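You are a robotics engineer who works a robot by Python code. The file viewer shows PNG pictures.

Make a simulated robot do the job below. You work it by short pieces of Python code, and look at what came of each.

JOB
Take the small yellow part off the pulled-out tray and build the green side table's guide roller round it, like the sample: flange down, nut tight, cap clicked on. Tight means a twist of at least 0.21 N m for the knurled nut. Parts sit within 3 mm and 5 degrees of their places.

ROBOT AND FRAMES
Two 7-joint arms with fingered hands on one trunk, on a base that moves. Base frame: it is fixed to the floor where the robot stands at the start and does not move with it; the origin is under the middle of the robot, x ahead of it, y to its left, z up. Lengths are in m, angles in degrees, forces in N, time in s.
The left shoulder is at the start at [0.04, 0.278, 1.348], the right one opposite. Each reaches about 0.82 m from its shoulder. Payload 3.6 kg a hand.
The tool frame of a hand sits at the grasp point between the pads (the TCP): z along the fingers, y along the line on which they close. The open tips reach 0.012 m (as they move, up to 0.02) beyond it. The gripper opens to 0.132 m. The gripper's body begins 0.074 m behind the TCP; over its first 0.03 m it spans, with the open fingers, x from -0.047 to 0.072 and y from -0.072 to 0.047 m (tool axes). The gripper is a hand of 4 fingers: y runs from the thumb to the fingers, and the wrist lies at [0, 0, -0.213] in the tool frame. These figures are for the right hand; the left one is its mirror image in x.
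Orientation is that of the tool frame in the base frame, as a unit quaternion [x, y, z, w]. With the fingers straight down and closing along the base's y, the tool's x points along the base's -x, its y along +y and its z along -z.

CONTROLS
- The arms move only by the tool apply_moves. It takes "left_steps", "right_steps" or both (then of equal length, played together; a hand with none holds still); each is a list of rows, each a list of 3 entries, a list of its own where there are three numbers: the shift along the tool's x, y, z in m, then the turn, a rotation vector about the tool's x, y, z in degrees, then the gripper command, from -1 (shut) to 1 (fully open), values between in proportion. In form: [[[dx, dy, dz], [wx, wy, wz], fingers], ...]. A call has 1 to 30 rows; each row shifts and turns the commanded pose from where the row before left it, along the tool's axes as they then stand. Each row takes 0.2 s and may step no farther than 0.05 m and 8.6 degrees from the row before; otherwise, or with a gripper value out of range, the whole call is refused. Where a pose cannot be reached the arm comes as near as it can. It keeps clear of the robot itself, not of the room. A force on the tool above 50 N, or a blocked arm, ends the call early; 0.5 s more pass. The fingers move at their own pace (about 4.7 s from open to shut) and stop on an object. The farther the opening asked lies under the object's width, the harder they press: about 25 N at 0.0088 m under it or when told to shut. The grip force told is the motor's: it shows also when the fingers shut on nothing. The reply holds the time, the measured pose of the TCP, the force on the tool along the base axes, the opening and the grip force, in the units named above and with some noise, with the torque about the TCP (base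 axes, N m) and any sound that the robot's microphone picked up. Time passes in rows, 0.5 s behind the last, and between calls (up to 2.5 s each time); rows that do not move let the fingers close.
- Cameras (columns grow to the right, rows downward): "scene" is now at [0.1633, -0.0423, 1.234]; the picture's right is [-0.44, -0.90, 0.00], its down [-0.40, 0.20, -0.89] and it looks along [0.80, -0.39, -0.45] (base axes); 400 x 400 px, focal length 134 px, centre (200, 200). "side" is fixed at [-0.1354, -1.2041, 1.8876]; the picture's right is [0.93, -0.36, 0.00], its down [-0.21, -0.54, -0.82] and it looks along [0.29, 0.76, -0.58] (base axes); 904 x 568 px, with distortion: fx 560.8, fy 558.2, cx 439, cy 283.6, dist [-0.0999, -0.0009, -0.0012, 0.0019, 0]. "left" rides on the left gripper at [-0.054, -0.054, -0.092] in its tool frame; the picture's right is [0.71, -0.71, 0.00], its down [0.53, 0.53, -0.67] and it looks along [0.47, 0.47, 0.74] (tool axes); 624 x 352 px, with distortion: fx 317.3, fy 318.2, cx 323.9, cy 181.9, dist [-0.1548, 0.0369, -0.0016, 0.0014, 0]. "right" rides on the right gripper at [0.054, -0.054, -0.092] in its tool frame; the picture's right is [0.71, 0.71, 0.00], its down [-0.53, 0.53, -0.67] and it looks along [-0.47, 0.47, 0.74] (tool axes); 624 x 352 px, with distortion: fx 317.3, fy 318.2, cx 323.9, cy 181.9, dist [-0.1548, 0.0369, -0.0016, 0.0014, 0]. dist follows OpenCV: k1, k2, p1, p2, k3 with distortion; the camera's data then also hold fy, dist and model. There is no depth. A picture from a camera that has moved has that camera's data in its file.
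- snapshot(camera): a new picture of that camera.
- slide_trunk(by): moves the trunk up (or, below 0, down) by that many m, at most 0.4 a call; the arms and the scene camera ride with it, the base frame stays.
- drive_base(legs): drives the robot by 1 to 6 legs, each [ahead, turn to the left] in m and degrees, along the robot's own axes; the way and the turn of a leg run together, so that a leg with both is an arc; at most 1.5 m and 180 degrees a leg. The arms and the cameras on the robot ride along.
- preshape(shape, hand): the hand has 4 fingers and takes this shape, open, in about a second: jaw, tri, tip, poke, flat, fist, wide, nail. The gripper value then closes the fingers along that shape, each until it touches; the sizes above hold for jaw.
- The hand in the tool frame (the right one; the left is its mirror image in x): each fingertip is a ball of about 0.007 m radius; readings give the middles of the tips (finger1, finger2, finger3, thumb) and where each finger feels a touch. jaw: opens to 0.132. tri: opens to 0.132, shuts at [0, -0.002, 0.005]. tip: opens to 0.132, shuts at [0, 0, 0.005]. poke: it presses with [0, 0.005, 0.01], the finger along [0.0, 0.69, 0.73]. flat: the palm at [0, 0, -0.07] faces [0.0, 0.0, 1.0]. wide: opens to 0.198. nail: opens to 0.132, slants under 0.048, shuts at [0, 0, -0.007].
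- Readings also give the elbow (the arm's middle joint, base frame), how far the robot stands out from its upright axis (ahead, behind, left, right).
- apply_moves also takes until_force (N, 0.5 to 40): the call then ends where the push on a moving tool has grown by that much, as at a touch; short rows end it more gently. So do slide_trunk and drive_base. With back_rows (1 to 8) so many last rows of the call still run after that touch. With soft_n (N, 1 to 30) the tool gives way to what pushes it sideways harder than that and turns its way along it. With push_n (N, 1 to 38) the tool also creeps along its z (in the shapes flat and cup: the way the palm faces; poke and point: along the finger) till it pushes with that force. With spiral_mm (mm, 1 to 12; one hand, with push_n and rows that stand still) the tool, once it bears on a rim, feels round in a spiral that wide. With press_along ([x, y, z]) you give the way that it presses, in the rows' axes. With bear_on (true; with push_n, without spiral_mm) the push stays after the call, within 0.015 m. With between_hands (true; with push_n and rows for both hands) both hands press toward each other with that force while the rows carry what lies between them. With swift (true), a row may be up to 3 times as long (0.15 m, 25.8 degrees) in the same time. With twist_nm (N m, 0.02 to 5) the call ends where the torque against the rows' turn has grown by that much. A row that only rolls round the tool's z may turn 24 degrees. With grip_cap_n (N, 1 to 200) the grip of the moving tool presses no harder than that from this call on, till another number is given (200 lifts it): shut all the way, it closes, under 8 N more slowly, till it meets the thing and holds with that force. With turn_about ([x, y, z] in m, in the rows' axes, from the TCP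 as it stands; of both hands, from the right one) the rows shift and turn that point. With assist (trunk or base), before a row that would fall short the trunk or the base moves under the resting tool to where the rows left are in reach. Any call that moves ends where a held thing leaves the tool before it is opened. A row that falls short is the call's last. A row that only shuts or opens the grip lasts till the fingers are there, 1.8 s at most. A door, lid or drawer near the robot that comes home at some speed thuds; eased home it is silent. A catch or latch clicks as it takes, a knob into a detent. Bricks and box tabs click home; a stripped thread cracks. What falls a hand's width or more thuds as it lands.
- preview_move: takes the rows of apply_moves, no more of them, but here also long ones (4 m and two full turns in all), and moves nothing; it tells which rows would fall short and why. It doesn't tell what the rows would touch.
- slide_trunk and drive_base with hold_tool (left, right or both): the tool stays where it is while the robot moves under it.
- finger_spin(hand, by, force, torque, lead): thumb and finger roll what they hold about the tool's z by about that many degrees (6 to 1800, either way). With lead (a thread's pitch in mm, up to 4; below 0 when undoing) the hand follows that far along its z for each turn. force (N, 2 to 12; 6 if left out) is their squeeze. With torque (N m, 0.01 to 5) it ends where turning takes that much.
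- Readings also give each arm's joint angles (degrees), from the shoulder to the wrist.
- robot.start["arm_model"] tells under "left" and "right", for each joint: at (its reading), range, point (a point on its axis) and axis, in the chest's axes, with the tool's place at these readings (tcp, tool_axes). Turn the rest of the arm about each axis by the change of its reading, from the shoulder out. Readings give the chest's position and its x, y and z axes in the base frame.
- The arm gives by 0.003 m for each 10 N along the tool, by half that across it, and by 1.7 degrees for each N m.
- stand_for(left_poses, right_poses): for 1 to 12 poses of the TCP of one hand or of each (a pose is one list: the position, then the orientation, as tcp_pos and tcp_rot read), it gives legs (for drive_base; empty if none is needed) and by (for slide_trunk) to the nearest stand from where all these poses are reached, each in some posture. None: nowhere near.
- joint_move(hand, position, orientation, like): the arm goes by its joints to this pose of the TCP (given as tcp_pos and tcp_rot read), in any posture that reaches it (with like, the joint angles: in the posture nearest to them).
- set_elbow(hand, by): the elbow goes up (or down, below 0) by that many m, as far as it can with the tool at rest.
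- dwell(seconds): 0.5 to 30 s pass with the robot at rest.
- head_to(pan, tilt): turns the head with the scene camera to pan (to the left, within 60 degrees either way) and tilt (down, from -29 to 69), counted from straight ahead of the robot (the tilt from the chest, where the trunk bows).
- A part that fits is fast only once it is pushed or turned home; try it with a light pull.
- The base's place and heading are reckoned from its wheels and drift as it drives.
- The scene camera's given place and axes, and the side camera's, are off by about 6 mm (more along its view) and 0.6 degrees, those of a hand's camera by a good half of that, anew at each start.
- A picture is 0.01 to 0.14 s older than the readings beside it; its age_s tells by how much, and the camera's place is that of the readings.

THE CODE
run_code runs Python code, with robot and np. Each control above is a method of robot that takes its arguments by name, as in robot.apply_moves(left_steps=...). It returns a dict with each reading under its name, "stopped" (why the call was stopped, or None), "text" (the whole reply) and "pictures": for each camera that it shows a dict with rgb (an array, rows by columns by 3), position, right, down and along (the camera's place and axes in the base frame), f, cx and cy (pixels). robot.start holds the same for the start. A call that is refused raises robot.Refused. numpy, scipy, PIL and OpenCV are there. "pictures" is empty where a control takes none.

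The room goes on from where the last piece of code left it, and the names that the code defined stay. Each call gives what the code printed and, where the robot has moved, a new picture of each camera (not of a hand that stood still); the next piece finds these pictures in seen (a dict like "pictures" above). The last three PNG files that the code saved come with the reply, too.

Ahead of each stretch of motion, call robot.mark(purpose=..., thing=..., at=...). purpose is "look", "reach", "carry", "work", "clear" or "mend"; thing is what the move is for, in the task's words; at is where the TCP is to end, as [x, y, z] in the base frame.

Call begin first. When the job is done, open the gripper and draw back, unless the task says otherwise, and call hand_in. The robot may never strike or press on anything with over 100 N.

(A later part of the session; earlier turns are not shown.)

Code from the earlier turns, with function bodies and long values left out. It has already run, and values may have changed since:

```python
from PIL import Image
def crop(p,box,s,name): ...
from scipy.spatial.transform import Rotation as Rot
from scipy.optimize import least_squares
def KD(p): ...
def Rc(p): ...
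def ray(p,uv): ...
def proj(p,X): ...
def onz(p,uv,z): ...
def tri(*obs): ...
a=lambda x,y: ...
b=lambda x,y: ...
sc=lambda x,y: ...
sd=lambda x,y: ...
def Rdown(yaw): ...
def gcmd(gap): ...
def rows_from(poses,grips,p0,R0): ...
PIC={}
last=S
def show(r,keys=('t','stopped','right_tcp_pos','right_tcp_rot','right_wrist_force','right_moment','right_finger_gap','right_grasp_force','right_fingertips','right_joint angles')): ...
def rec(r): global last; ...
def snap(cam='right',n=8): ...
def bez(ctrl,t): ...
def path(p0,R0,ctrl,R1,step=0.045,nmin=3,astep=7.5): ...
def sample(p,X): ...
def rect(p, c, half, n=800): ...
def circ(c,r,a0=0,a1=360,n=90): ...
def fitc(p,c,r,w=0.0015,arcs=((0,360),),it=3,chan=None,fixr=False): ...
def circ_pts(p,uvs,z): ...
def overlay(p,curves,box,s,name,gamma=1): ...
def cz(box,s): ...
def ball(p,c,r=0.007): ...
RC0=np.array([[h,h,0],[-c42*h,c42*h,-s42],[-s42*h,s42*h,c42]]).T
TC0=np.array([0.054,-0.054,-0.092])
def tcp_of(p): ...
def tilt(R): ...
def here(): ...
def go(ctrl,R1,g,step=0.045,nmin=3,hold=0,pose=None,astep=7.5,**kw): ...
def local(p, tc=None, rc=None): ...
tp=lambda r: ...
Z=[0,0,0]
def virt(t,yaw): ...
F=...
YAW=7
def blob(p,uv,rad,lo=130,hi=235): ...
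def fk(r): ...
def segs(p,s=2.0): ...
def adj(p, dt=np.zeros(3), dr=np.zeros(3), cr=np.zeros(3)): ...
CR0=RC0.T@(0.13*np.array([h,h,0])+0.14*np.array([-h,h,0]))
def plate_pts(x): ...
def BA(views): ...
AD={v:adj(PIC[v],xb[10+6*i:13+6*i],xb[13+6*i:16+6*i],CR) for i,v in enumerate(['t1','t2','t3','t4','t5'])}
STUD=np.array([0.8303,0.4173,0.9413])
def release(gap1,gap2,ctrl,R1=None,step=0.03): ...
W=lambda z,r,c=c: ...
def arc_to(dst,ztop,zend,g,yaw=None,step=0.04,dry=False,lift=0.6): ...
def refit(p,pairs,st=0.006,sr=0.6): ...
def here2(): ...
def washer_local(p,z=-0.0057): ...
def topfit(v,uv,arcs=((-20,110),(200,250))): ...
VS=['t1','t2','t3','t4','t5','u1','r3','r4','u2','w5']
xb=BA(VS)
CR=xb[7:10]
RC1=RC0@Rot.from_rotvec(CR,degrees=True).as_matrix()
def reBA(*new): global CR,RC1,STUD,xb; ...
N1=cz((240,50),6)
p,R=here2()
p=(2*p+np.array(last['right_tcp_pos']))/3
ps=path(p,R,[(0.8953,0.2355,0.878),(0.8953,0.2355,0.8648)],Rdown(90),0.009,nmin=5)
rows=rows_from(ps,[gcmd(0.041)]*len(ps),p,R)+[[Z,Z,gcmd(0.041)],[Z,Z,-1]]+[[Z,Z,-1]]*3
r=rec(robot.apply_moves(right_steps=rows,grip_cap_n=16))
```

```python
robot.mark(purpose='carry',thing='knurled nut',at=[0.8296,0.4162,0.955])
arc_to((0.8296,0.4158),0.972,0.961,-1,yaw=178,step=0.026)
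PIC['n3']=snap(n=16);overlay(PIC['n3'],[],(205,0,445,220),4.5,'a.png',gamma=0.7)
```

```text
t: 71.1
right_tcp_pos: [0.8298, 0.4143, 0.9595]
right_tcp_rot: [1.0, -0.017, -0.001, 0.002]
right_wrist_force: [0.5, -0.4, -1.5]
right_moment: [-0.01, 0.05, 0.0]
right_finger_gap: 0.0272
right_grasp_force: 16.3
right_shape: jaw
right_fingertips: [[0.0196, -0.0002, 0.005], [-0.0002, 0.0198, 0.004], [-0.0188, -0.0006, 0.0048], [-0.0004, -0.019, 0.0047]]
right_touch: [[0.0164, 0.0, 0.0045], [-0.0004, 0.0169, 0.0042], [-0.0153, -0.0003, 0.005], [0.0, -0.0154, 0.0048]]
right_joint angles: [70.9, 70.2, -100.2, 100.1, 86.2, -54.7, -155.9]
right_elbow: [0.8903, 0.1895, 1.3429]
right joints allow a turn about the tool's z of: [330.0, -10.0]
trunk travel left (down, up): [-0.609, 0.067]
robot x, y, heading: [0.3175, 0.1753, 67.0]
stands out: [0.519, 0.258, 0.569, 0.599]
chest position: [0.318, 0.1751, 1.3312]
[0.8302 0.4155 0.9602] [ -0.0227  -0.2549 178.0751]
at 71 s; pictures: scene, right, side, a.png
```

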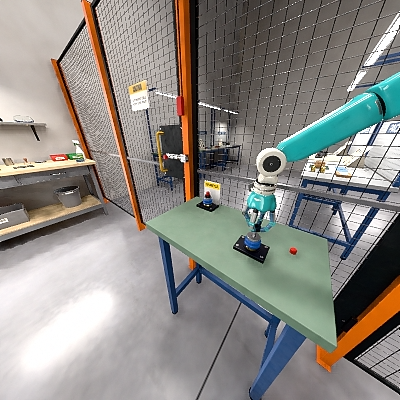

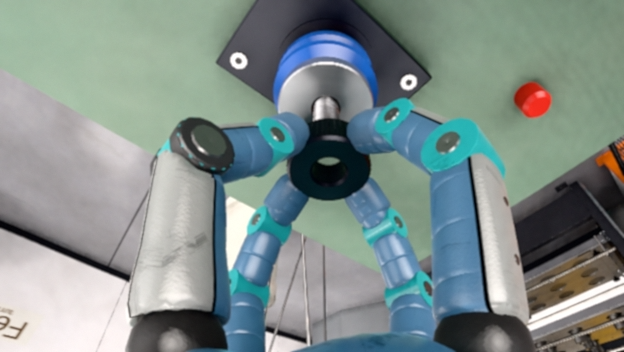

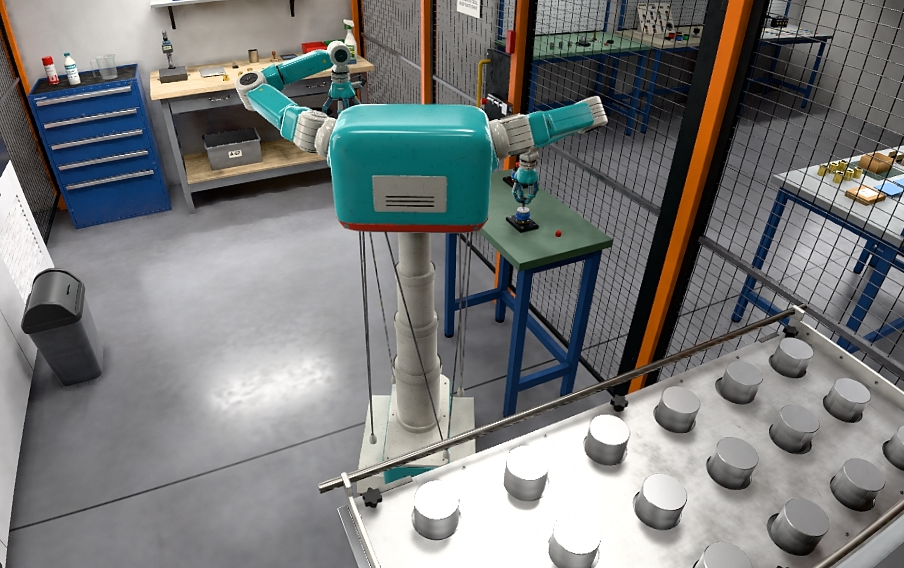

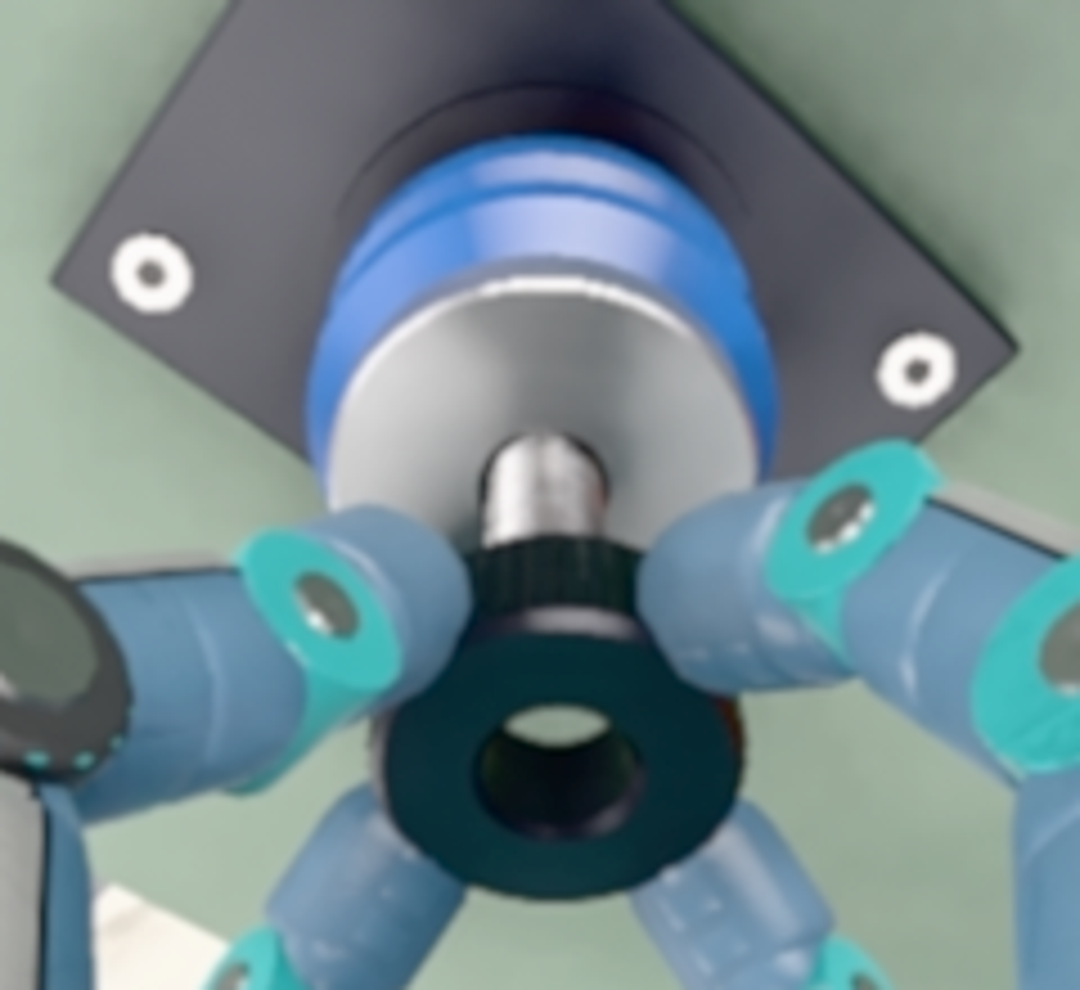

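```python
N3=cz((205,0),4.5)
F['s3']['n3']=blob(PIC['n3'],N3(152,273),12);F['s2']['n3']=blob(PIC['n3'],N3(917,371),11)
def adj2(p,d,cr,ct):
    q=adj(p,d[:3],d[3:],cr);t,R=tcp_of(adj(p,d[:3],d[3:]));q['position']=q['position']+R.apply([ct[0],ct[1],0]);q['T']=(t,R);return q
def BA2(*new):
    global XB,CR,CT,RC1,TC1,STUD
    for v in new:
        if v not in VS: VS.append(v)
    def res(x):
        pts=plate_pts(x[:7]);cr=x[7:10];ct=x[10:12];out=list((cr-CR0)/[0.08,0.25,0.25])+list(ct/0.003)
        for i,v in enumerate(VS):
            d=x[12+6*i:18+6*i];q=adj2(PIC[v],d,cr,ct);out+=list(d[:3]/0.0005)+list(d[3:]/0.1)
            for k in pts:
                if v in F.get(k,{}): out+=list((proj(q,pts[k])[0]-F[k][v])/(0.3 if k=='top' or (k,v)==('s3','t1') else 0.12))
        return np.array(out)
    x0=np.r_[xb[:10],0,0,np.zeros(6*len(VS))];f=least_squares(res,x0,x_scale='jac');XB=f.x
    sd_=np.sqrt(np.diag(np.linalg.inv(f.jac.T@f.jac)));print('cost',2*f.cost,len(f.fun)-len(x0),f.x[:12],sd_[:12])
    CR=XB[7:10];CT=XB[10:12];RC1=RC0@Rot.from_rotvec(CR,degrees=True).as_matrix();TC1=TC0+[CT[0],CT[1],0];STUD=plate_pts(XB[:7])['top']
    for i,v in enumerate(VS):
        AD[v]=adj2(PIC[v],XB[12+6*i:18+6*i],CR,CT)
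        if v in new: t,R=AD[v]['T'];print(v,t,tilt(R),'stud top in hand frame',Rdown(0).apply(R.inv().apply(STUD-t)))
BA2('t5','r4','w5','w7','n3')
def nut_local(p,z0=-0.001):
    q=local(p,tc=TC1,rc=RC1)
    for z in [z0-0.001,z0,z0+0.001]:
        c,rr=circ_pts(q,[N3(369,750),N3(557,901),N3(747,750)],z);print('top',fitc(q,c,rr,0.0008,arcs=((20,70),(112,150),(-60,-22)),chan=[1,1,1])[:3])
nut_local(PIC['n3'])
```

```text
cost 26.986638051710948 45 [ 0.8311  0.4162  0.8692  2.7784  0.0278  0.0435  0.0728  0.1255  0.143   0.0185 -0.0012 -0.0005] [0.0004 0.0004 0.0007 0.2613 0.0001 0.0002 0.0003 0.0704 0.1551 0.1764 0.0005 0.0005]
t5 [0.8315 0.4165 0.8989] [0.2253 0.0403 7.0576] stud top in hand frame [-0.0003 -0.0003  0.0432]
r4 [0.8306 0.4154 0.8963] [-0.1467 -0.1484  7.1003] stud top in hand frame [0.0005 0.0006 0.0458]
w5 [0.8313 0.4165 0.962 ] [0.1505 0.0306 7.1144] stud top in hand frame [-0.0003 -0.0003 -0.0199]
w7 [0.8314 0.4151 0.9512] [0.2068 0.1965 7.0216] stud top in hand frame [-0.0002  0.001  -0.0091]
n3 [0.8302 0.4155 0.9596] [ -0.0258  -0.2535 178.0641] stud top in hand frame [-0.0009 -0.0007 -0.0175]
top (array([ 0.0012,  0.003 , -0.002 ]), np.float64(0.015587081351604347), 6.973202137339381e-05)
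top (array([ 0.0007,  0.0024, -0.001 ]), np.float64(0.015422565001594706), 5.830163780485079e-05)
top (array([0.0001, 0.0018, 0.    ]), np.float64(0.015254675531130555), 7.537964726681522e-05)
at 71 s; pictures: none, as the robot has not moved
```

```python
nut_local(PIC['n2'])
for v in ['n2','n3']:
    q=local(PIC[v],tc=TC1,rc=RC1)
    for z in [-0.013,-0.012,-0.011]:
        print(v,'bot',fitc(q,[0,0.0015,z],0.016,0.001,arcs=((200,250),),chan=[1,1,1],fixr=True)[:3])
q=local(PIC['r4'],tc=TC1,rc=RC1);print('roller',fitc(q,[0.0005,0.001,0.0062],0.0267,0.001,arcs=((130,150),(-60,-35),(205,245)))[:3])
q=local(PIC['t5'],tc=TC1,rc=RC1);print('bush',fitc(q,[0,0,0.008],0.017,0.0008,arcs=((0,25),(65,90),(125,145),(-55,-35)))[:3])
q=local(PIC['n3'],tc=TC1,rc=RC1);c=np.array([-0.0002,0.0013,0])
overlay(q,[circ(c+[0,0,-0.0003],0.016),circ(c+[0,0,-0.0113],0.016,190,260,15),circ(c+[0,0,0.0007],0.007,n=40),circ([-0.0009,-0.0007,-0.0175],0.005,n=30),circ([-0.0009,-0.0007,-0.043],0.007,n=30)],(270,80,385,210),8,'a.png',gamma=0.6)
```

```text
top (array([ 0.001 ,  0.0023, -0.002 ]), np.float64(0.016122713998685683), 4.9304916195629794e-05)
top (array([ 0.0004,  0.0017, -0.001 ]), np.float64(0.015952088466268412), 4.899814411976622e-05)
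top (array([-0.0001,  0.0011,  0.    ]), np.float64(0.015783328170232223), 5.10625368977842e-05)
n2 bot (array([ 0.0006,  0.0018, -0.013 ]), 0.016, 3.028399350189434e-05)
n2 bot (array([ 0.0002,  0.0013, -0.012 ]), 0.016, 2.343943991826858e-05)
n2 bot (array([-0.0002,  0.0009, -0.011 ]), 0.016, 2.7578318673178448e-05)
n3 bot (array([ 0.0007,  0.0021, -0.013 ]), 0.016, 3.914796891895528e-05)
n3 bot (array([ 0.0003,  0.0017, -0.012 ]), 0.016, 4.315121487890802e-05)
n3 bot (array([-0.0001,  0.0012, -0.011 ]), 0.016, 3.7715781784491975e-05)
roller (array([0.0005, 0.001 , 0.0062]), np.float64(0.026702932547194674), 3.865674917689736e-05)
bush (array([-0.0003, -0.0004,  0.008 ]), np.float64(0.01694958992637964), 7.166130181811281e-05)
at 71 s; pictures: a.png
```

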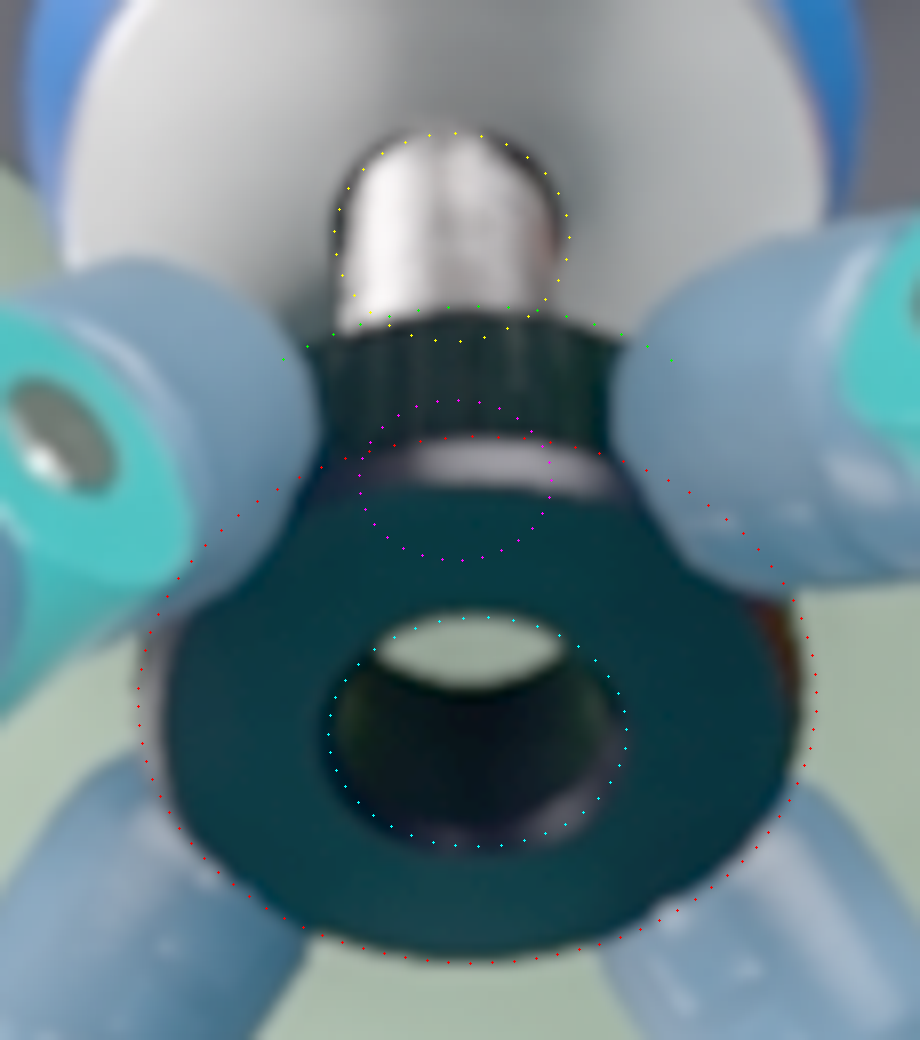

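```python
r=rec(robot.apply_moves(right_steps=[[[0.0006,-0.001,0.001],Z,-1],[[0.0004,-0.0009,0.0015],Z,-1]]+[[[0,0,0.0015],Z,-1]]*20,until_force=4));show(r)
print(here()[0],tilt(here2()[1]))
PIC['n4']=snap(n=16);overlay(PIC['n4'],[],(205,20,445,240),4.5,'a.png',gamma=0.7)
def screws(v,ks,rad=12):
    q=adj2(PIC[v],np.zeros(6),CR,CT);pts=plate_pts(XB[:7])
    for k in ks: F.setdefault(k,{})[v]=blob(PIC[v],proj(q,pts[k])[0],rad)
screws('n4',['s3','s2']);BA2('n4')
```

```text
t: 75.5
right_tcp_pos: [0.8317, 0.417, 0.9357]
right_tcp_rot: [1.0, -0.017, -0.001, 0.002]
right_wrist_force: [1.8, -0.4, -1.4]
right_moment: [0.03, -0.02, -0.03]
right_finger_gap: 0.0272
right_grasp_force: 16.1
right_shape: jaw
right_fingertips: [[0.0199, -0.0001, 0.0047], [-0.0002, 0.0198, 0.004], [-0.0188, -0.0006, 0.0048], [-0.0004, -0.019, 0.0047]]
right_touch: [[0.0164, 0.0003, 0.004], [0.0002, 0.0174, 0.0044], [-0.0147, 0.0002, 0.0057], [0.001, -0.0151, 0.0057]]
right_joint angles: [69.6, 67.6, -102.0, 97.0, 85.6, -51.9, -156.1]
right_elbow: [0.8881, 0.1975, 1.3279]
right joints allow a turn about the tool's z of: [330.0, -10.0]
trunk travel left (down, up): [-0.607, 0.069]
robot x, y, heading: [0.3175, 0.1753, 67.0]
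stands out: [0.521, 0.258, 0.569, 0.593]
chest position: [0.3192, 0.175, 1.329]
stopped in row 19 (right hand): the force on the tool changed by as much as was asked; the commanded pose now lies on the row's line, as far along as the tool got
[0.8319 0.4166 0.9352] [ -0.039   -0.2094 178.0062]
cost 41.95528880532322 49 [ 0.8316  0.416   0.8692  2.8061  0.0279  0.0435  0.0729  0.1257  0.1393  0.0317 -0.0017 -0.0007] [0.0003 0.0003 0.0007 0.2609 0.0001 0.0002 0.0003 0.0703 0.155  0.1764 0.0004 0.0004]
n4 [0.8313 0.4167 0.9352] [  0.0127  -0.2396 177.6951] stud top in hand frame [-0.0004  0.0008  0.007 ]
at 75 s; pictures: scene, right, side, a.png
```

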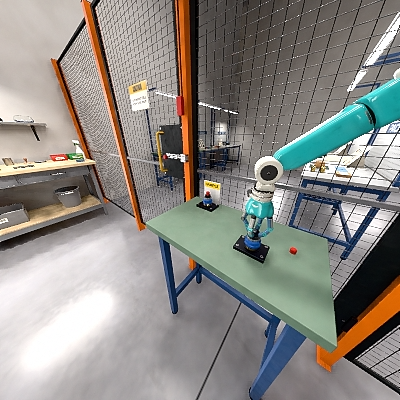

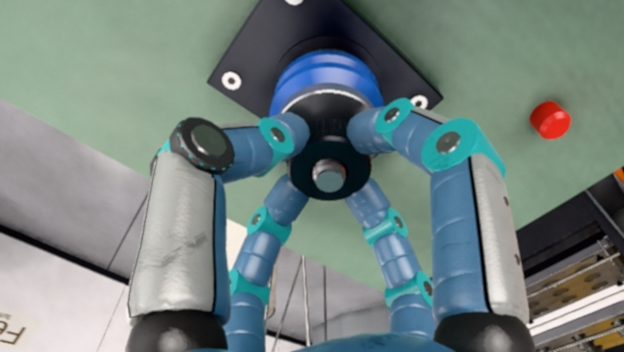

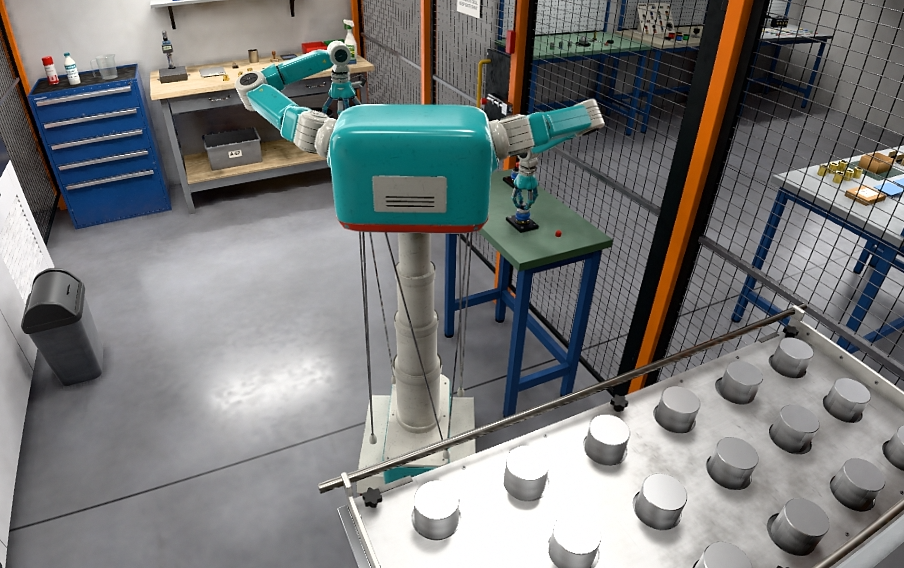

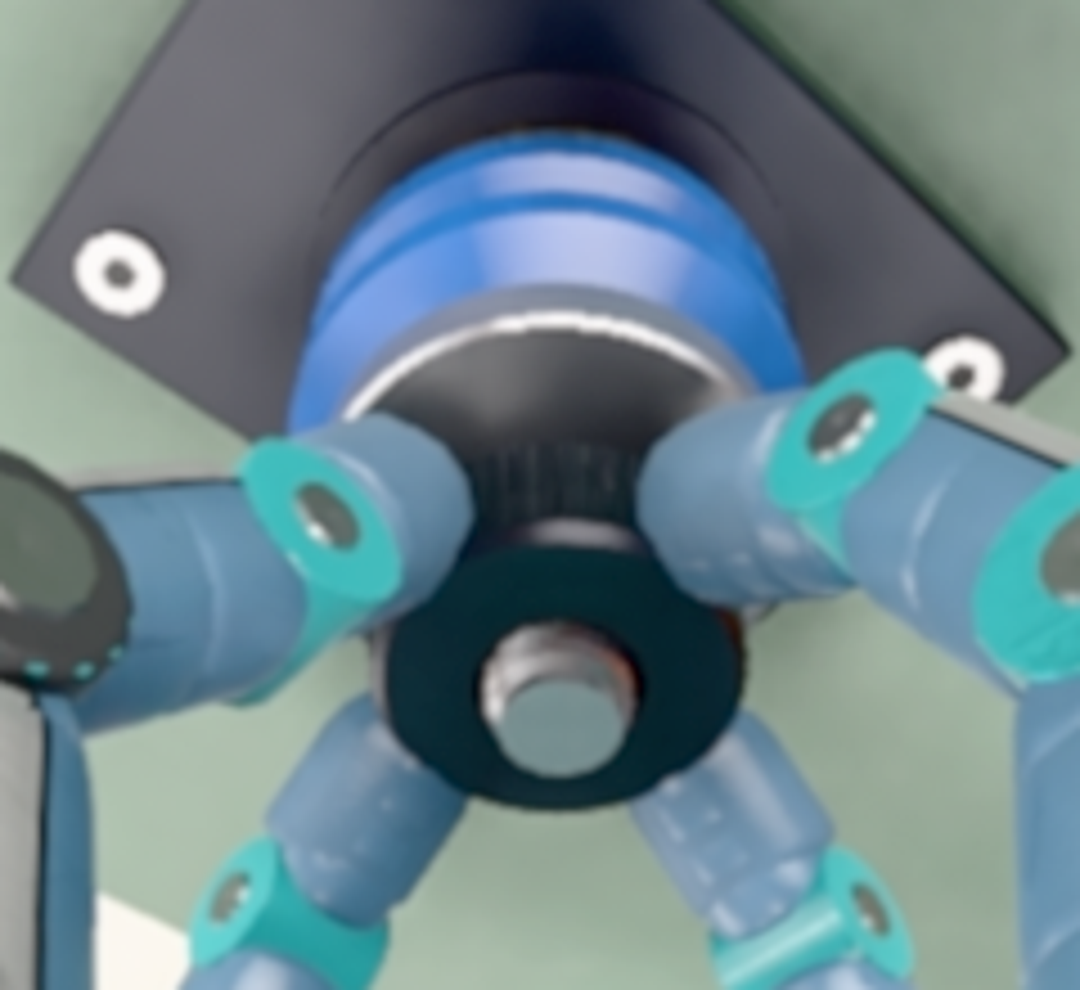

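```python
del F['s2']['n4']
N4=cz((205,20),4.5)
def topfit2(v,arcs=((-20,110),)):
    p=adj2(PIC[v],np.zeros(6),CR,CT);yw=tilt(p['T'][1])[2]
    c,rr,e,_=fitc(p,STUD,0.0051,0.0016,arcs=[(a0+yw,a1+yw) for a0,a1 in arcs],fixr=True,it=2)
    c,rr,e,_=fitc(p,c,0.00505,0.0006,arcs=[(a0+yw,a1+yw) for a0,a1 in arcs],fixr=True);print(v,'top',c,e);F['top'][v]=proj(p,c)[0]
topfit2('n4');BA2('n4')
t,R=AD['n4']['T'];ax=R.inv().apply(STUD-t);print(ax)
robot.mark(purpose='work',thing='knurled nut',at=[0.8311,0.4162,0.93])
def turn(degs,g,**kw):
    r=rec(robot.apply_moves(right_steps=[[Z,[0,0,d],g] for d in degs],**kw));show(r);print(here()[0],tilt(here2()[1]));return r
degs=[5,10,15]+[20]*13+[15,10,5]
try:
    turn(degs,-1,push_n=3,twist_nm=0.15,turn_about=[float(ax[0]),float(ax[1]),0])
except robot.Refused as e: print('refused',e)
PIC['n5']=snap(n=16);overlay(PIC['n5'],[],(205,20,445,240),4.5,'a.png',gamma=0.7)
```

```text
n4 top [0.8317 0.416  0.9421] 1.9548736114156483e-05
cost 29.323742900760188 49 [ 0.8313  0.416   0.8691  2.7786  0.0278  0.0435  0.0729  0.126   0.1378  0.0143 -0.0014 -0.0007] [0.0003 0.0003 0.0007 0.2607 0.0001 0.0002 0.0003 0.0703 0.1549 0.1756 0.0004 0.0004]
n4 [0.8314 0.417  0.9355] [ -0.0392  -0.1365 177.9738] stud top in hand frame [-0.      0.001   0.0066]
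[ 0.      0.001  -0.0066]
t: 79.7
right_tcp_pos: [0.8309, 0.417, 0.9332]
right_tcp_rot: [0.946, 0.324, -0.002, 0.002]
right_wrist_force: [3.3, -1.6, -0.3]
right_moment: [-0.01, 0.04, 0.04]
right_finger_gap: 0.0277
right_grasp_force: 15.6
right_shape: jaw
right_fingertips: [[0.0199, -0.0001, 0.0047], [-0.0002, 0.0198, 0.004], [-0.0188, -0.0006, 0.0048], [-0.0004, -0.019, 0.0047]]
right_touch: [[0.016, 0.0008, 0.0046], [0.0002, 0.0171, 0.004], [-0.0147, -0.0003, 0.005], [0.0007, -0.0154, 0.0057]]
right_joint angles: [50.6, 67.0, -74.7, 96.8, 76.5, -65.8, 161.5]
right_elbow: [0.888, 0.1642, 1.2712]
right joints allow a turn about the tool's z of: [10.0, -330.0]
trunk travel left (down, up): [-0.607, 0.069]
robot x, y, heading: [0.3175, 0.1753, 67.0]
stands out: [0.526, 0.258, 0.569, 0.601]
chest position: [0.3193, 0.1748, 1.3291]
[0.83   0.4174 0.9347] [  -0.1862   -0.2658 -142.2362]
at 80 s; pictures: scene, right, side, a.png
```

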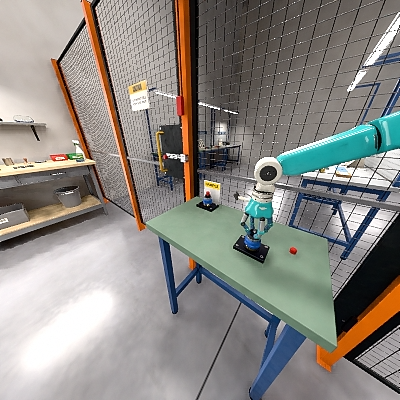

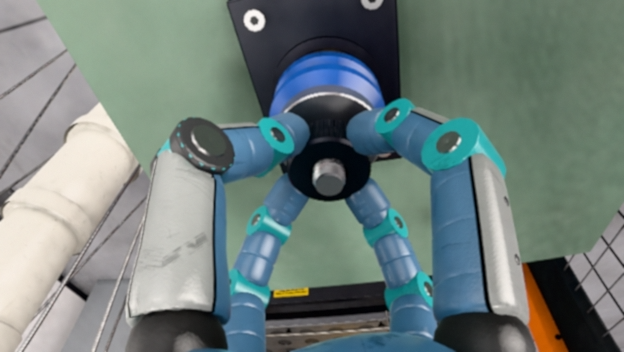

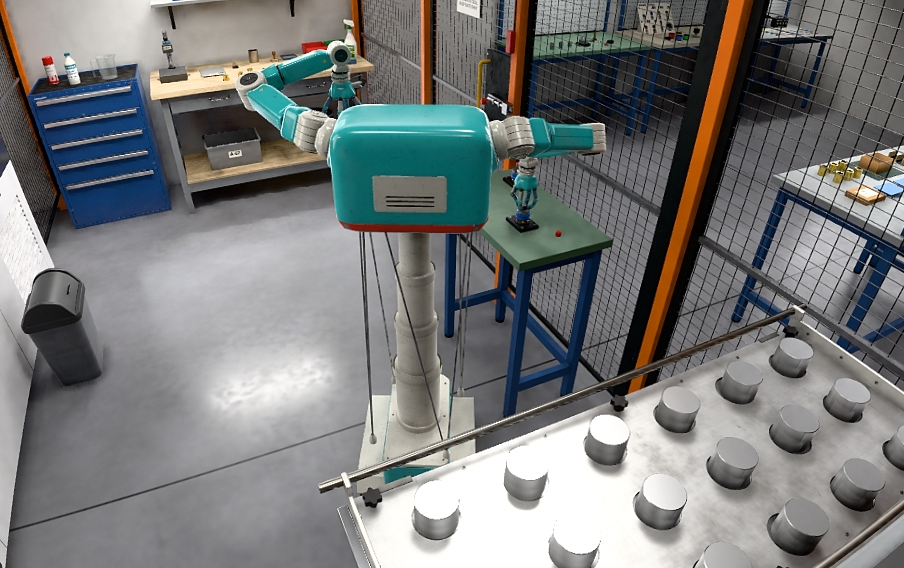

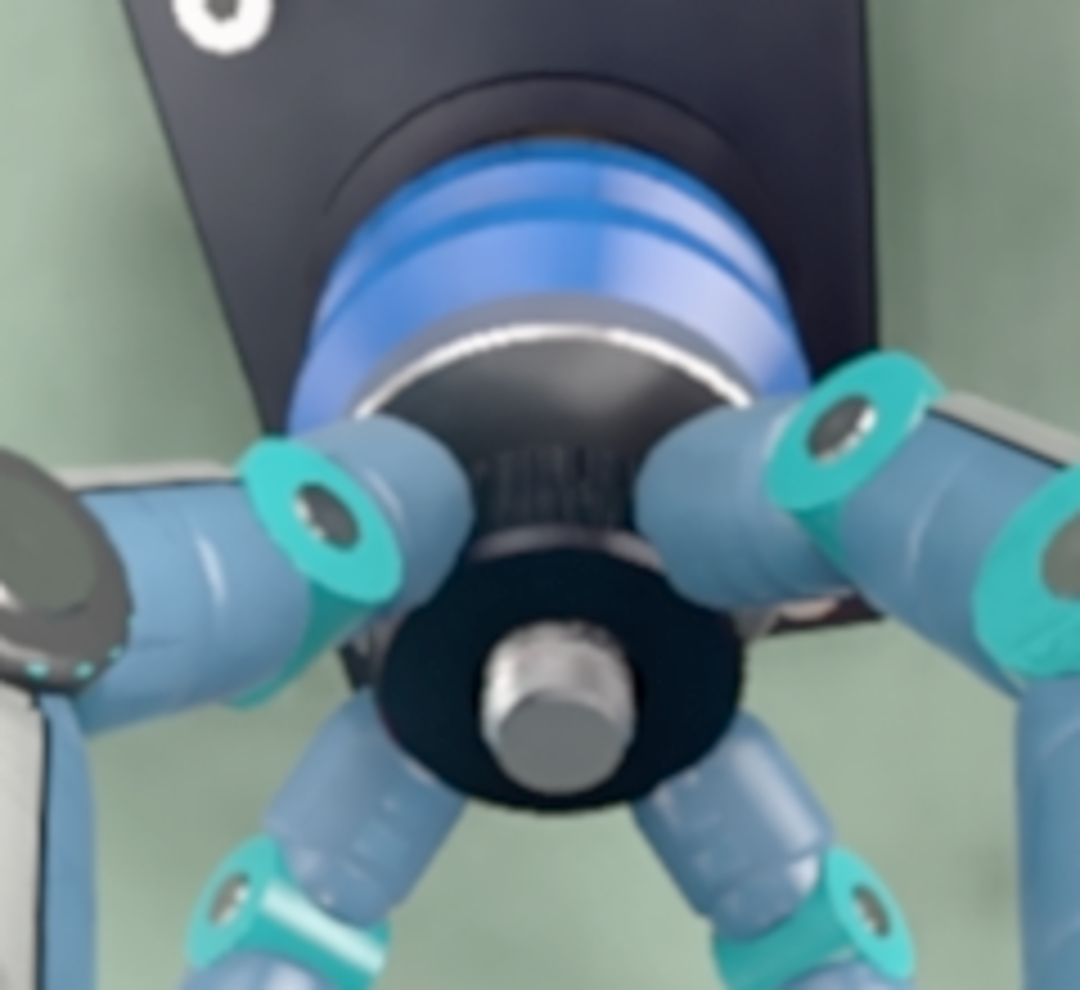

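```python
screws('n5',['s3']);topfit2('n5');BA2('n4','n5')
def rewind(v,total=320,cap=20):
    t,R=AD[v]['T'];ax=R.inv().apply(STUD-t);Fw=R.inv().apply(last['right_wrist_force'])
    d=ax[:2]+0.00012*Fw[:2]-np.array([0.0001,0.0003]);print('shift',d)
    n=int(np.ceil((total-48)/24));degs=[8,16]+[(total-48)/n]*n+[16,8]
    rows=[[Z,Z,gcmd(0.040)]]+[[[float(d[0]),float(d[1]),0] if i==0 else Z,[0,0,-a],gcmd(0.040)] for i,a in enumerate(degs)]+[[Z,Z,gcmd(0.040)],[Z,Z,-1],[Z,Z,-1]]
    r=rec(robot.apply_moves(right_steps=rows,grip_cap_n=cap));show(r);print(here()[0],tilt(here2()[1]));return r
r=rewind('n5')
PIC['n6']=snap(n=8);screws('n6',['s3']);topfit2('n6')
if r['stopped'] is None and 0.025<r['right_finger_gap']<0.033:
    r=turn(degs,-1,push_n=3,twist_nm=0.15)
    PIC['n7']=snap(n=16);overlay(PIC['n7'],[],(205,20,445,240),4.5,'a.png',gamma=0.7)
```

```text
n5 top [0.8304 0.4155 0.942 ] 1.9208736557564665e-05
cost 33.12349798922975 53 [ 0.8312  0.4161  0.8693  2.7778  0.0278  0.0435  0.0729  0.1272  0.136   0.012  -0.0013 -0.0005] [0.0002 0.0002 0.0007 0.2606 0.0001 0.0002 0.0003 0.0702 0.1549 0.1752 0.0004 0.0004]
n4 [0.8311 0.4171 0.9355] [ -0.0519  -0.1324 177.9663] stud top in hand frame [-0.0001  0.001   0.0066]
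n5 [0.8306 0.4172 0.934 ] [  -0.2023   -0.2791 -142.2529] stud top in hand frame [0.0003 0.0013 0.0081]
shift [-0.0002  0.0014]
t: 85.8
right_tcp_pos: [0.8306, 0.415, 0.9315]
right_tcp_rot: [1.0, -0.018, -0.001, 0.004]
right_wrist_force: [2.1, 0.9, -0.1]
right_mean force: [0.46, 0.04, -0.15]
right_moment: [0.01, -0.04, -0.02]
right_finger_gap: 0.0284
right_grasp_force: 13.8
right_shape: jaw
right_fingertips: [[0.0217, -0.0002, 0.0048], [0.0001, 0.02, 0.0053], [-0.0185, -0.0005, 0.0053], [-0.0004, -0.019, 0.0047]]
right_touch: [[0.0174, 0.0002, 0.0052], [-0.0003, 0.0167, 0.0051], [-0.015, -0.0003, 0.0051], [-0.0002, -0.0163, 0.0049]]
right_joint angles: [62.5, 67.9, -92.2, 96.9, 82.1, -56.8, -156.7]
right_elbow: [0.8904, 0.1832, 1.3075]
right joints allow a turn about the tool's z of: [330.0, -10.0]
trunk travel left (down, up): [-0.607, 0.069]
robot x, y, heading: [0.3175, 0.1753, 67.0]
stands out: [0.521, 0.258, 0.569, 0.598]
chest position: [0.3193, 0.1753, 1.3292]
[0.8313 0.4166 0.9314] [ -0.0406  -0.3908 177.9673]
n6 top [0.8303 0.4153 0.9422] 0.0003181585951234651
t: 90.1
right_tcp_pos: [0.8309, 0.4145, 0.9296]
right_tcp_rot: [0.947, 0.321, 0.0, 0.002]
right_wrist_force: [2.0, -2.9, 2.2]
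right_moment: [0.01, -0.01, 0.04]
right_finger_gap: 0.0279
right_grasp_force: 20.4
right_shape: jaw
right_fingertips: [[0.0196, 0.0001, 0.0047], [0.0002, 0.0187, 0.0037], [-0.0181, 0.0002, 0.0032], [-0.0003, -0.0187, 0.0037]]
right_touch: [[0.017, 0.0002, 0.0052], [0.0002, 0.0158, 0.0041], [-0.0147, -0.0004, 0.0036], [0.0, -0.015, 0.0043]]
right_joint angles: [40.3, 63.7, -59.8, 96.3, 70.4, -73.4, 159.3]
right_elbow: [0.8825, 0.1458, 1.238]
right joints allow a turn about the tool's z of: [10.0, -330.0]
trunk travel left (down, up): [-0.607, 0.069]
robot x, y, heading: [0.3175, 0.1753, 67.0]
stands out: [0.525, 0.258, 0.569, 0.6]
chest position: [0.319, 0.1745, 1.3292]
[0.8304 0.4162 0.9302] [   0.0517   -0.1765 -142.5486]
at 90 s; pictures: scene, right, side, a.png
```

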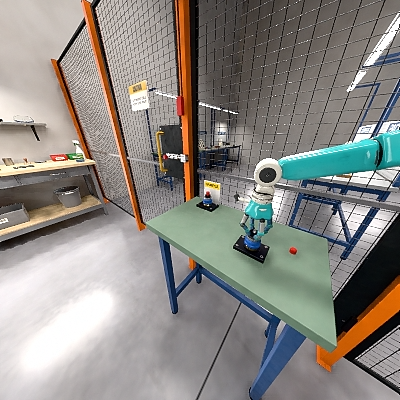

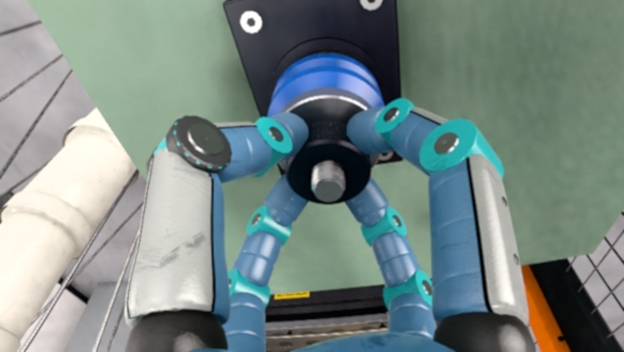

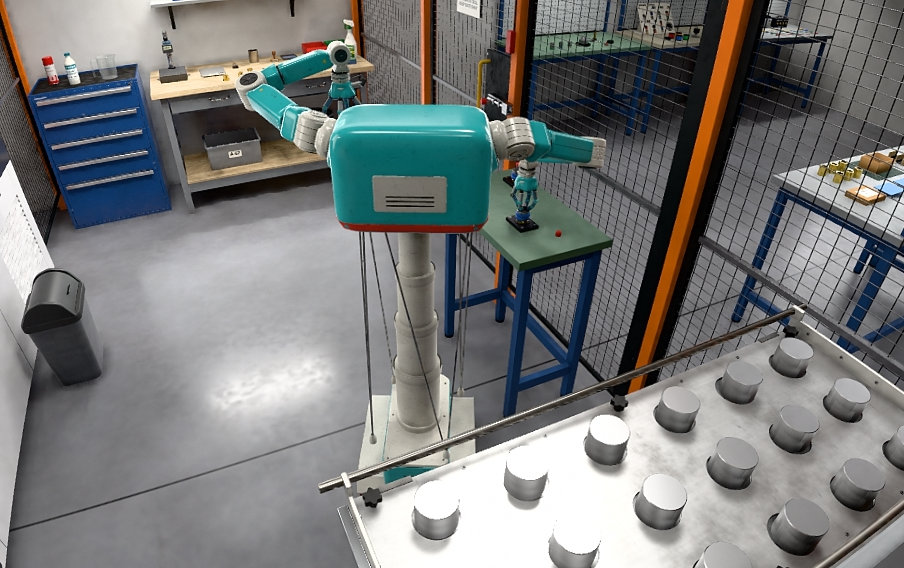

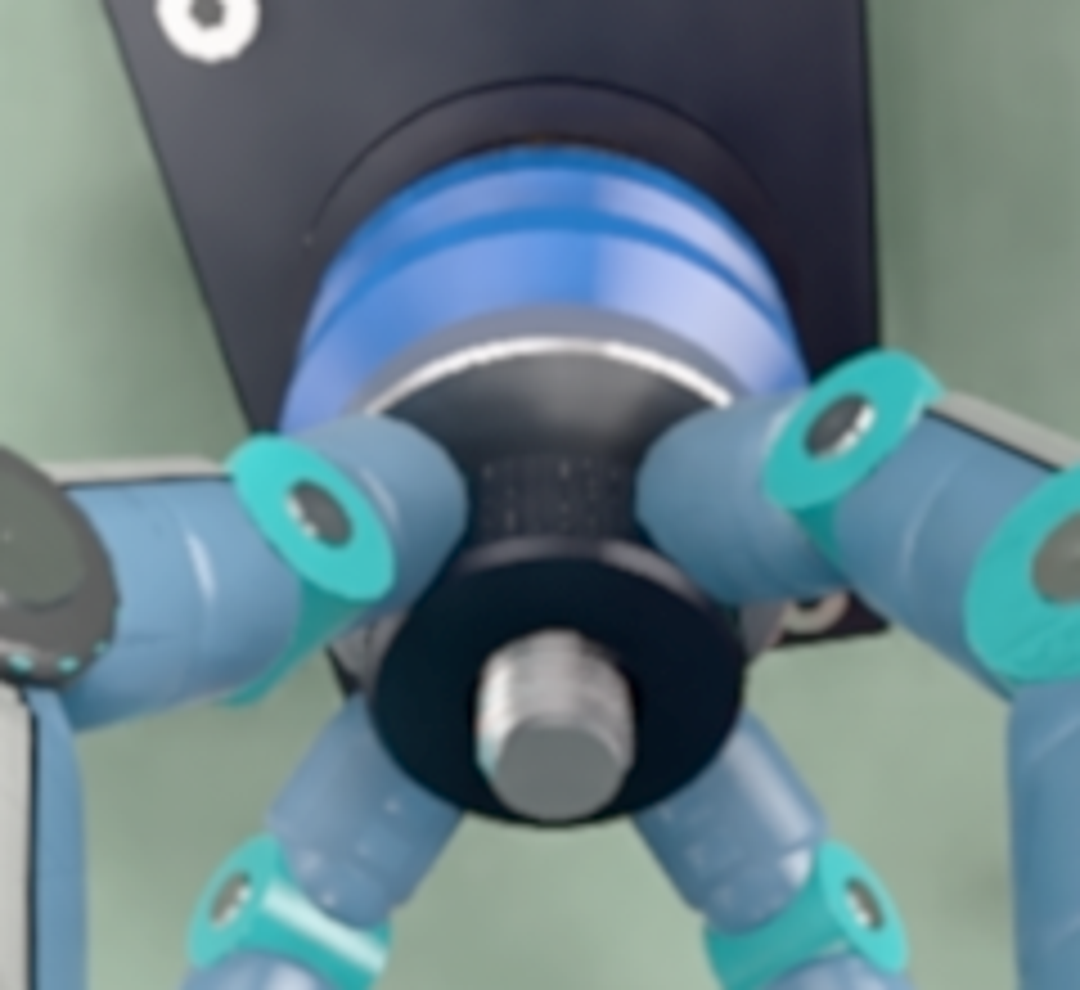

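```python
del F['top']['n6'],F['s3']['n6']
def nut_z(v):
    p=AD[v];yw=tilt(p['T'][1])[2];out=[]
    for z in np.arange(0.927,0.937,0.001):
        c,rr,e,_=fitc(p,[STUD[0],STUD[1],z],0.016,0.0012,arcs=[(a0+yw,a1+yw) for a0,a1 in ((-10,15),(75,100))],chan=[1,1,1],it=1)
        E=_;out.append((z,np.median(np.hypot(E[:,0]-STUD[0],E[:,1]-STUD[1]))-0.016))
    out=np.array(out);k=np.argmin(np.abs(out[:,1]));return out[max(0,k-1):k+2].T
screws('n7',['s3']);topfit2('n7');BA2('n7')
for v in ['n4','n5','n7']: print(v,nut_z(v))
def rewind(v,total=320,cap=10,up=0.003):
    t,R=AD[v]['T'];ax=R.inv().apply(STUD-t);Fw=R.inv().apply(last['right_wrist_force'])
    d=0.7*(ax[:2]+0.0001*Fw[:2]-np.array([0.0002,0.0003]));print('shift',d)
    n=int(np.ceil((total-48)/24));dg=[8,16]+[(total-48)/n]*n+[16,8]
    rows=[[Z,Z,gcmd(0.040)]]+[[[float(d[0]),float(d[1]),-up] if i==0 else Z,[0,0,-a],gcmd(0.040)] for i,a in enumerate(dg)]+[[Z,Z,gcmd(0.040)],[Z,Z,-1],[Z,Z,-1]]
    r=rec(robot.apply_moves(right_steps=rows,grip_cap_n=cap));show(r);print(here()[0],tilt(here2()[1]));return r
r=rewind('n7',up=0.0038)
if r['stopped'] is None and 0.025<r['right_finger_gap']<0.033:
    r=turn([5,10]+[15]*19+[12,8],-1,push_n=1.5,twist_nm=0.12)
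    PIC['n8']=snap(n=16);overlay(PIC['n8'],[],(205,20,445,240),4.5,'a.png',gamma=0.7)
```

```text
n7 top [0.8315 0.4146 0.9422] 0.00026573035841856397
cost 49.97778638704824 57 [ 0.8313  0.416   0.8697  2.7553  0.0278  0.0435  0.0728  0.1212  0.148   0.0427 -0.0015 -0.0006] [0.0002 0.0002 0.0007 0.2606 0.0001 0.0002 0.0003 0.0702 0.1548 0.1749 0.0004 0.0004]
n7 [0.8303 0.4161 0.9288] [   0.1545   -0.1923 -142.6297] stud top in hand frame [-0.0007  0.0007  0.0137]
n4 [[ 0.928   0.929   0.93  ]
 [ 0.0001 -0.     -0.0004]]
n5 [[ 0.927   0.928   0.929 ]
 [ 0.0005  0.0001 -0.0004]]
n7 [[ 0.927   0.928   0.929 ]
 [-0.0004 -0.      0.001 ]]
shift [0.0003 0.0005]
t: 96.1
right_tcp_pos: [0.8311, 0.4162, 0.9306]
right_tcp_rot: [1.0, -0.017, 0.001, 0.001]
right_wrist_force: [0.6, 0.0, 0.1]
right_mean force: [0.18, -0.16, 0.19]
right_moment: [0.05, 0.01, -0.04]
right_finger_gap: 0.0271
right_grasp_force: 7.1
right_shape: jaw
right_fingertips: [[0.0214, -0.0002, 0.0046], [0.0006, 0.0202, 0.0058], [-0.0205, 0.0002, 0.0049], [0.0001, -0.0203, 0.0054]]
right_touch: [[0.0163, -0.0002, 0.0044], [0.0005, 0.0165, 0.0047], [-0.0153, -0.0002, 0.0059], [-0.0003, -0.0155, 0.0049]]
right_joint angles: [56.5, 67.6, -83.8, 96.7, 78.9, -60.9, -157.5]
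right_elbow: [0.8894, 0.1715, 1.2926]
right joints allow a turn about the tool's z of: [330.0, -10.0]
trunk travel left (down, up): [-0.607, 0.069]
robot x, y, heading: [0.3175, 0.1753, 67.0]
stands out: [0.521, 0.258, 0.569, 0.6]
chest position: [0.3186, 0.1753, 1.3308]
[0.8308 0.4163 0.9309] [  0.1442  -0.1391 178.0764]
t: 101.1
right_tcp_pos: [0.8313, 0.4169, 0.9302]
right_tcp_rot: [0.946, 0.325, -0.002, 0.001]
right_wrist_force: [1.0, 0.3, 0.5]
right_moment: [0.01, -0.05, 0.02]
right_finger_gap: 0.0276
right_grasp_force: 9.8
right_shape: jaw
right_fingertips: [[0.0202, 0.0001, 0.0048], [0.0006, 0.0202, 0.0058], [-0.0193, 0.0002, 0.005], [0.0001, -0.0203, 0.0054]]
right_touch: [[0.0161, 0.0003, 0.005], [0.0012, 0.0156, 0.0051], [-0.0153, -0.0003, 0.005], [0.0, -0.0159, 0.0052]]
right_joint angles: [32.8, 59.4, -47.6, 95.6, 65.3, -80.1, 155.5]
right_elbow: [0.8698, 0.1358, 1.2034]
right joints allow a turn about the tool's z of: [80.0, -330.0]
trunk travel left (down, up): [-0.607, 0.069]
robot x, y, heading: [0.3175, 0.1753, 67.0]
stands out: [0.526, 0.258, 0.569, 0.599]
chest position: [0.3186, 0.1751, 1.3308]
[0.8295 0.4162 0.9297] [  -0.2041   -0.1429 -142.1057]
at 101 s; pictures: scene, side, a.png
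```

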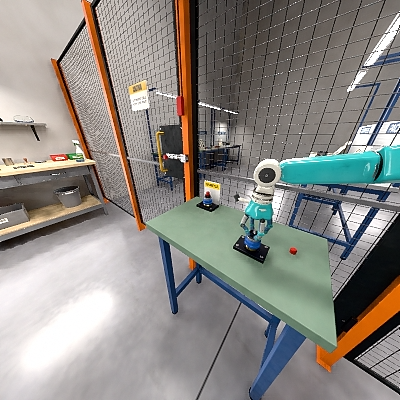

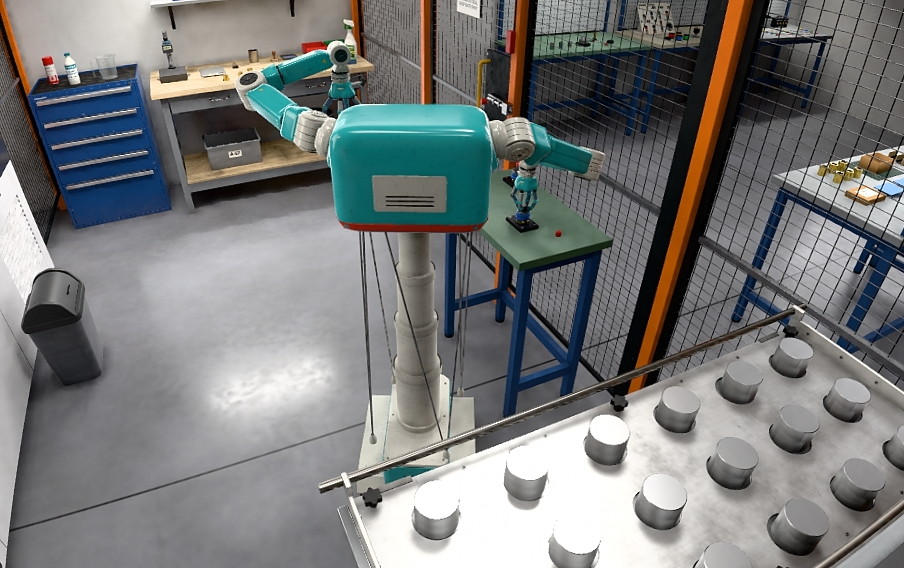

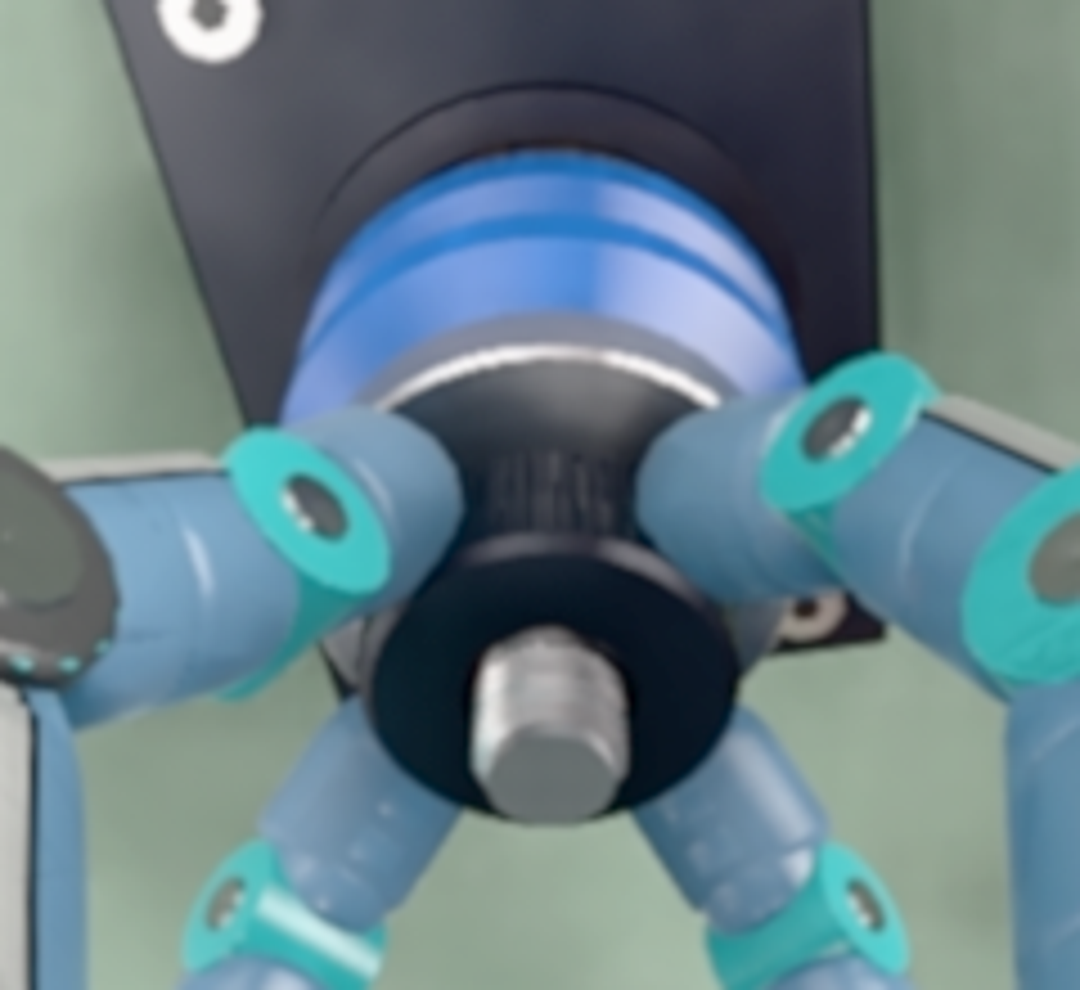

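```python
del F['top']['n7']
ims=[]
for v in ['n4','n5','n7','n8']:
    ims.append(np.array(Image.fromarray((255*(PIC[v]['rgb']/255.)**0.6).astype(np.uint8)).crop((305,80,350,215)).resize((360,1080),Image.BICUBIC)))
Image.fromarray(np.hstack(ims)).save('a.png')
screws('n8',['s3']);BA2('n7','n8')
for v in ['n4','n5','n7','n8']:
    p=AD[v];u=proj(p,STUD)[0];col=p['f32'][:,int(round(u[0]))-2:int(round(u[0]))+3].mean(1)
    g=np.linalg.norm(np.diff(col,axis=0),axis=1)
    def edge(a,b):
        j=a+np.argmax(g[a:b]);return j+0.5+0.5*(g[j-1]-g[j+1])/(g[j-1]-2*g[j]+g[j+1])
    e=edge(152,164);o,d=ray(p,(u[0],e));dist=np.linalg.norm(STUD[:2]-o[:2])-0.0073
    print(v,u,e,'nut top z',o[2]+d[2]/np.linalg.norm(d[:2])*dist)
```

```text
cost 38.059606849758026 57 [ 0.831   0.416   0.8694  2.773   0.0278  0.0435  0.0729  0.1245  0.1377  0.0206 -0.0011 -0.0005] [0.0002 0.0002 0.0007 0.2606 0.0001 0.0002 0.0003 0.0702 0.1549 0.1751 0.0004 0.0004]
n7 [0.8304 0.4163 0.9302] [   0.0302   -0.1254 -142.5483] stud top in hand frame [-0.0003  0.0006  0.0121]
n8 [0.8305 0.4164 0.9295] [  -0.1043   -0.0755 -142.1548] stud top in hand frame [-0.0001  0.0006  0.0128]
n4 [329.034  181.8329] 167.1082797050476 nut top z 0.942767724927408
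n5 [328.8604 185.5507] 158.43711331486702 nut top z 0.9358570695703745
n7 [328.2902 191.513 ] 160.14687338471413 nut top z 0.9339452671907529
n8 [327.9067 193.2741] 159.24550819396973 nut top z 0.932504090536441
at 101 s; pictures: a.png
```

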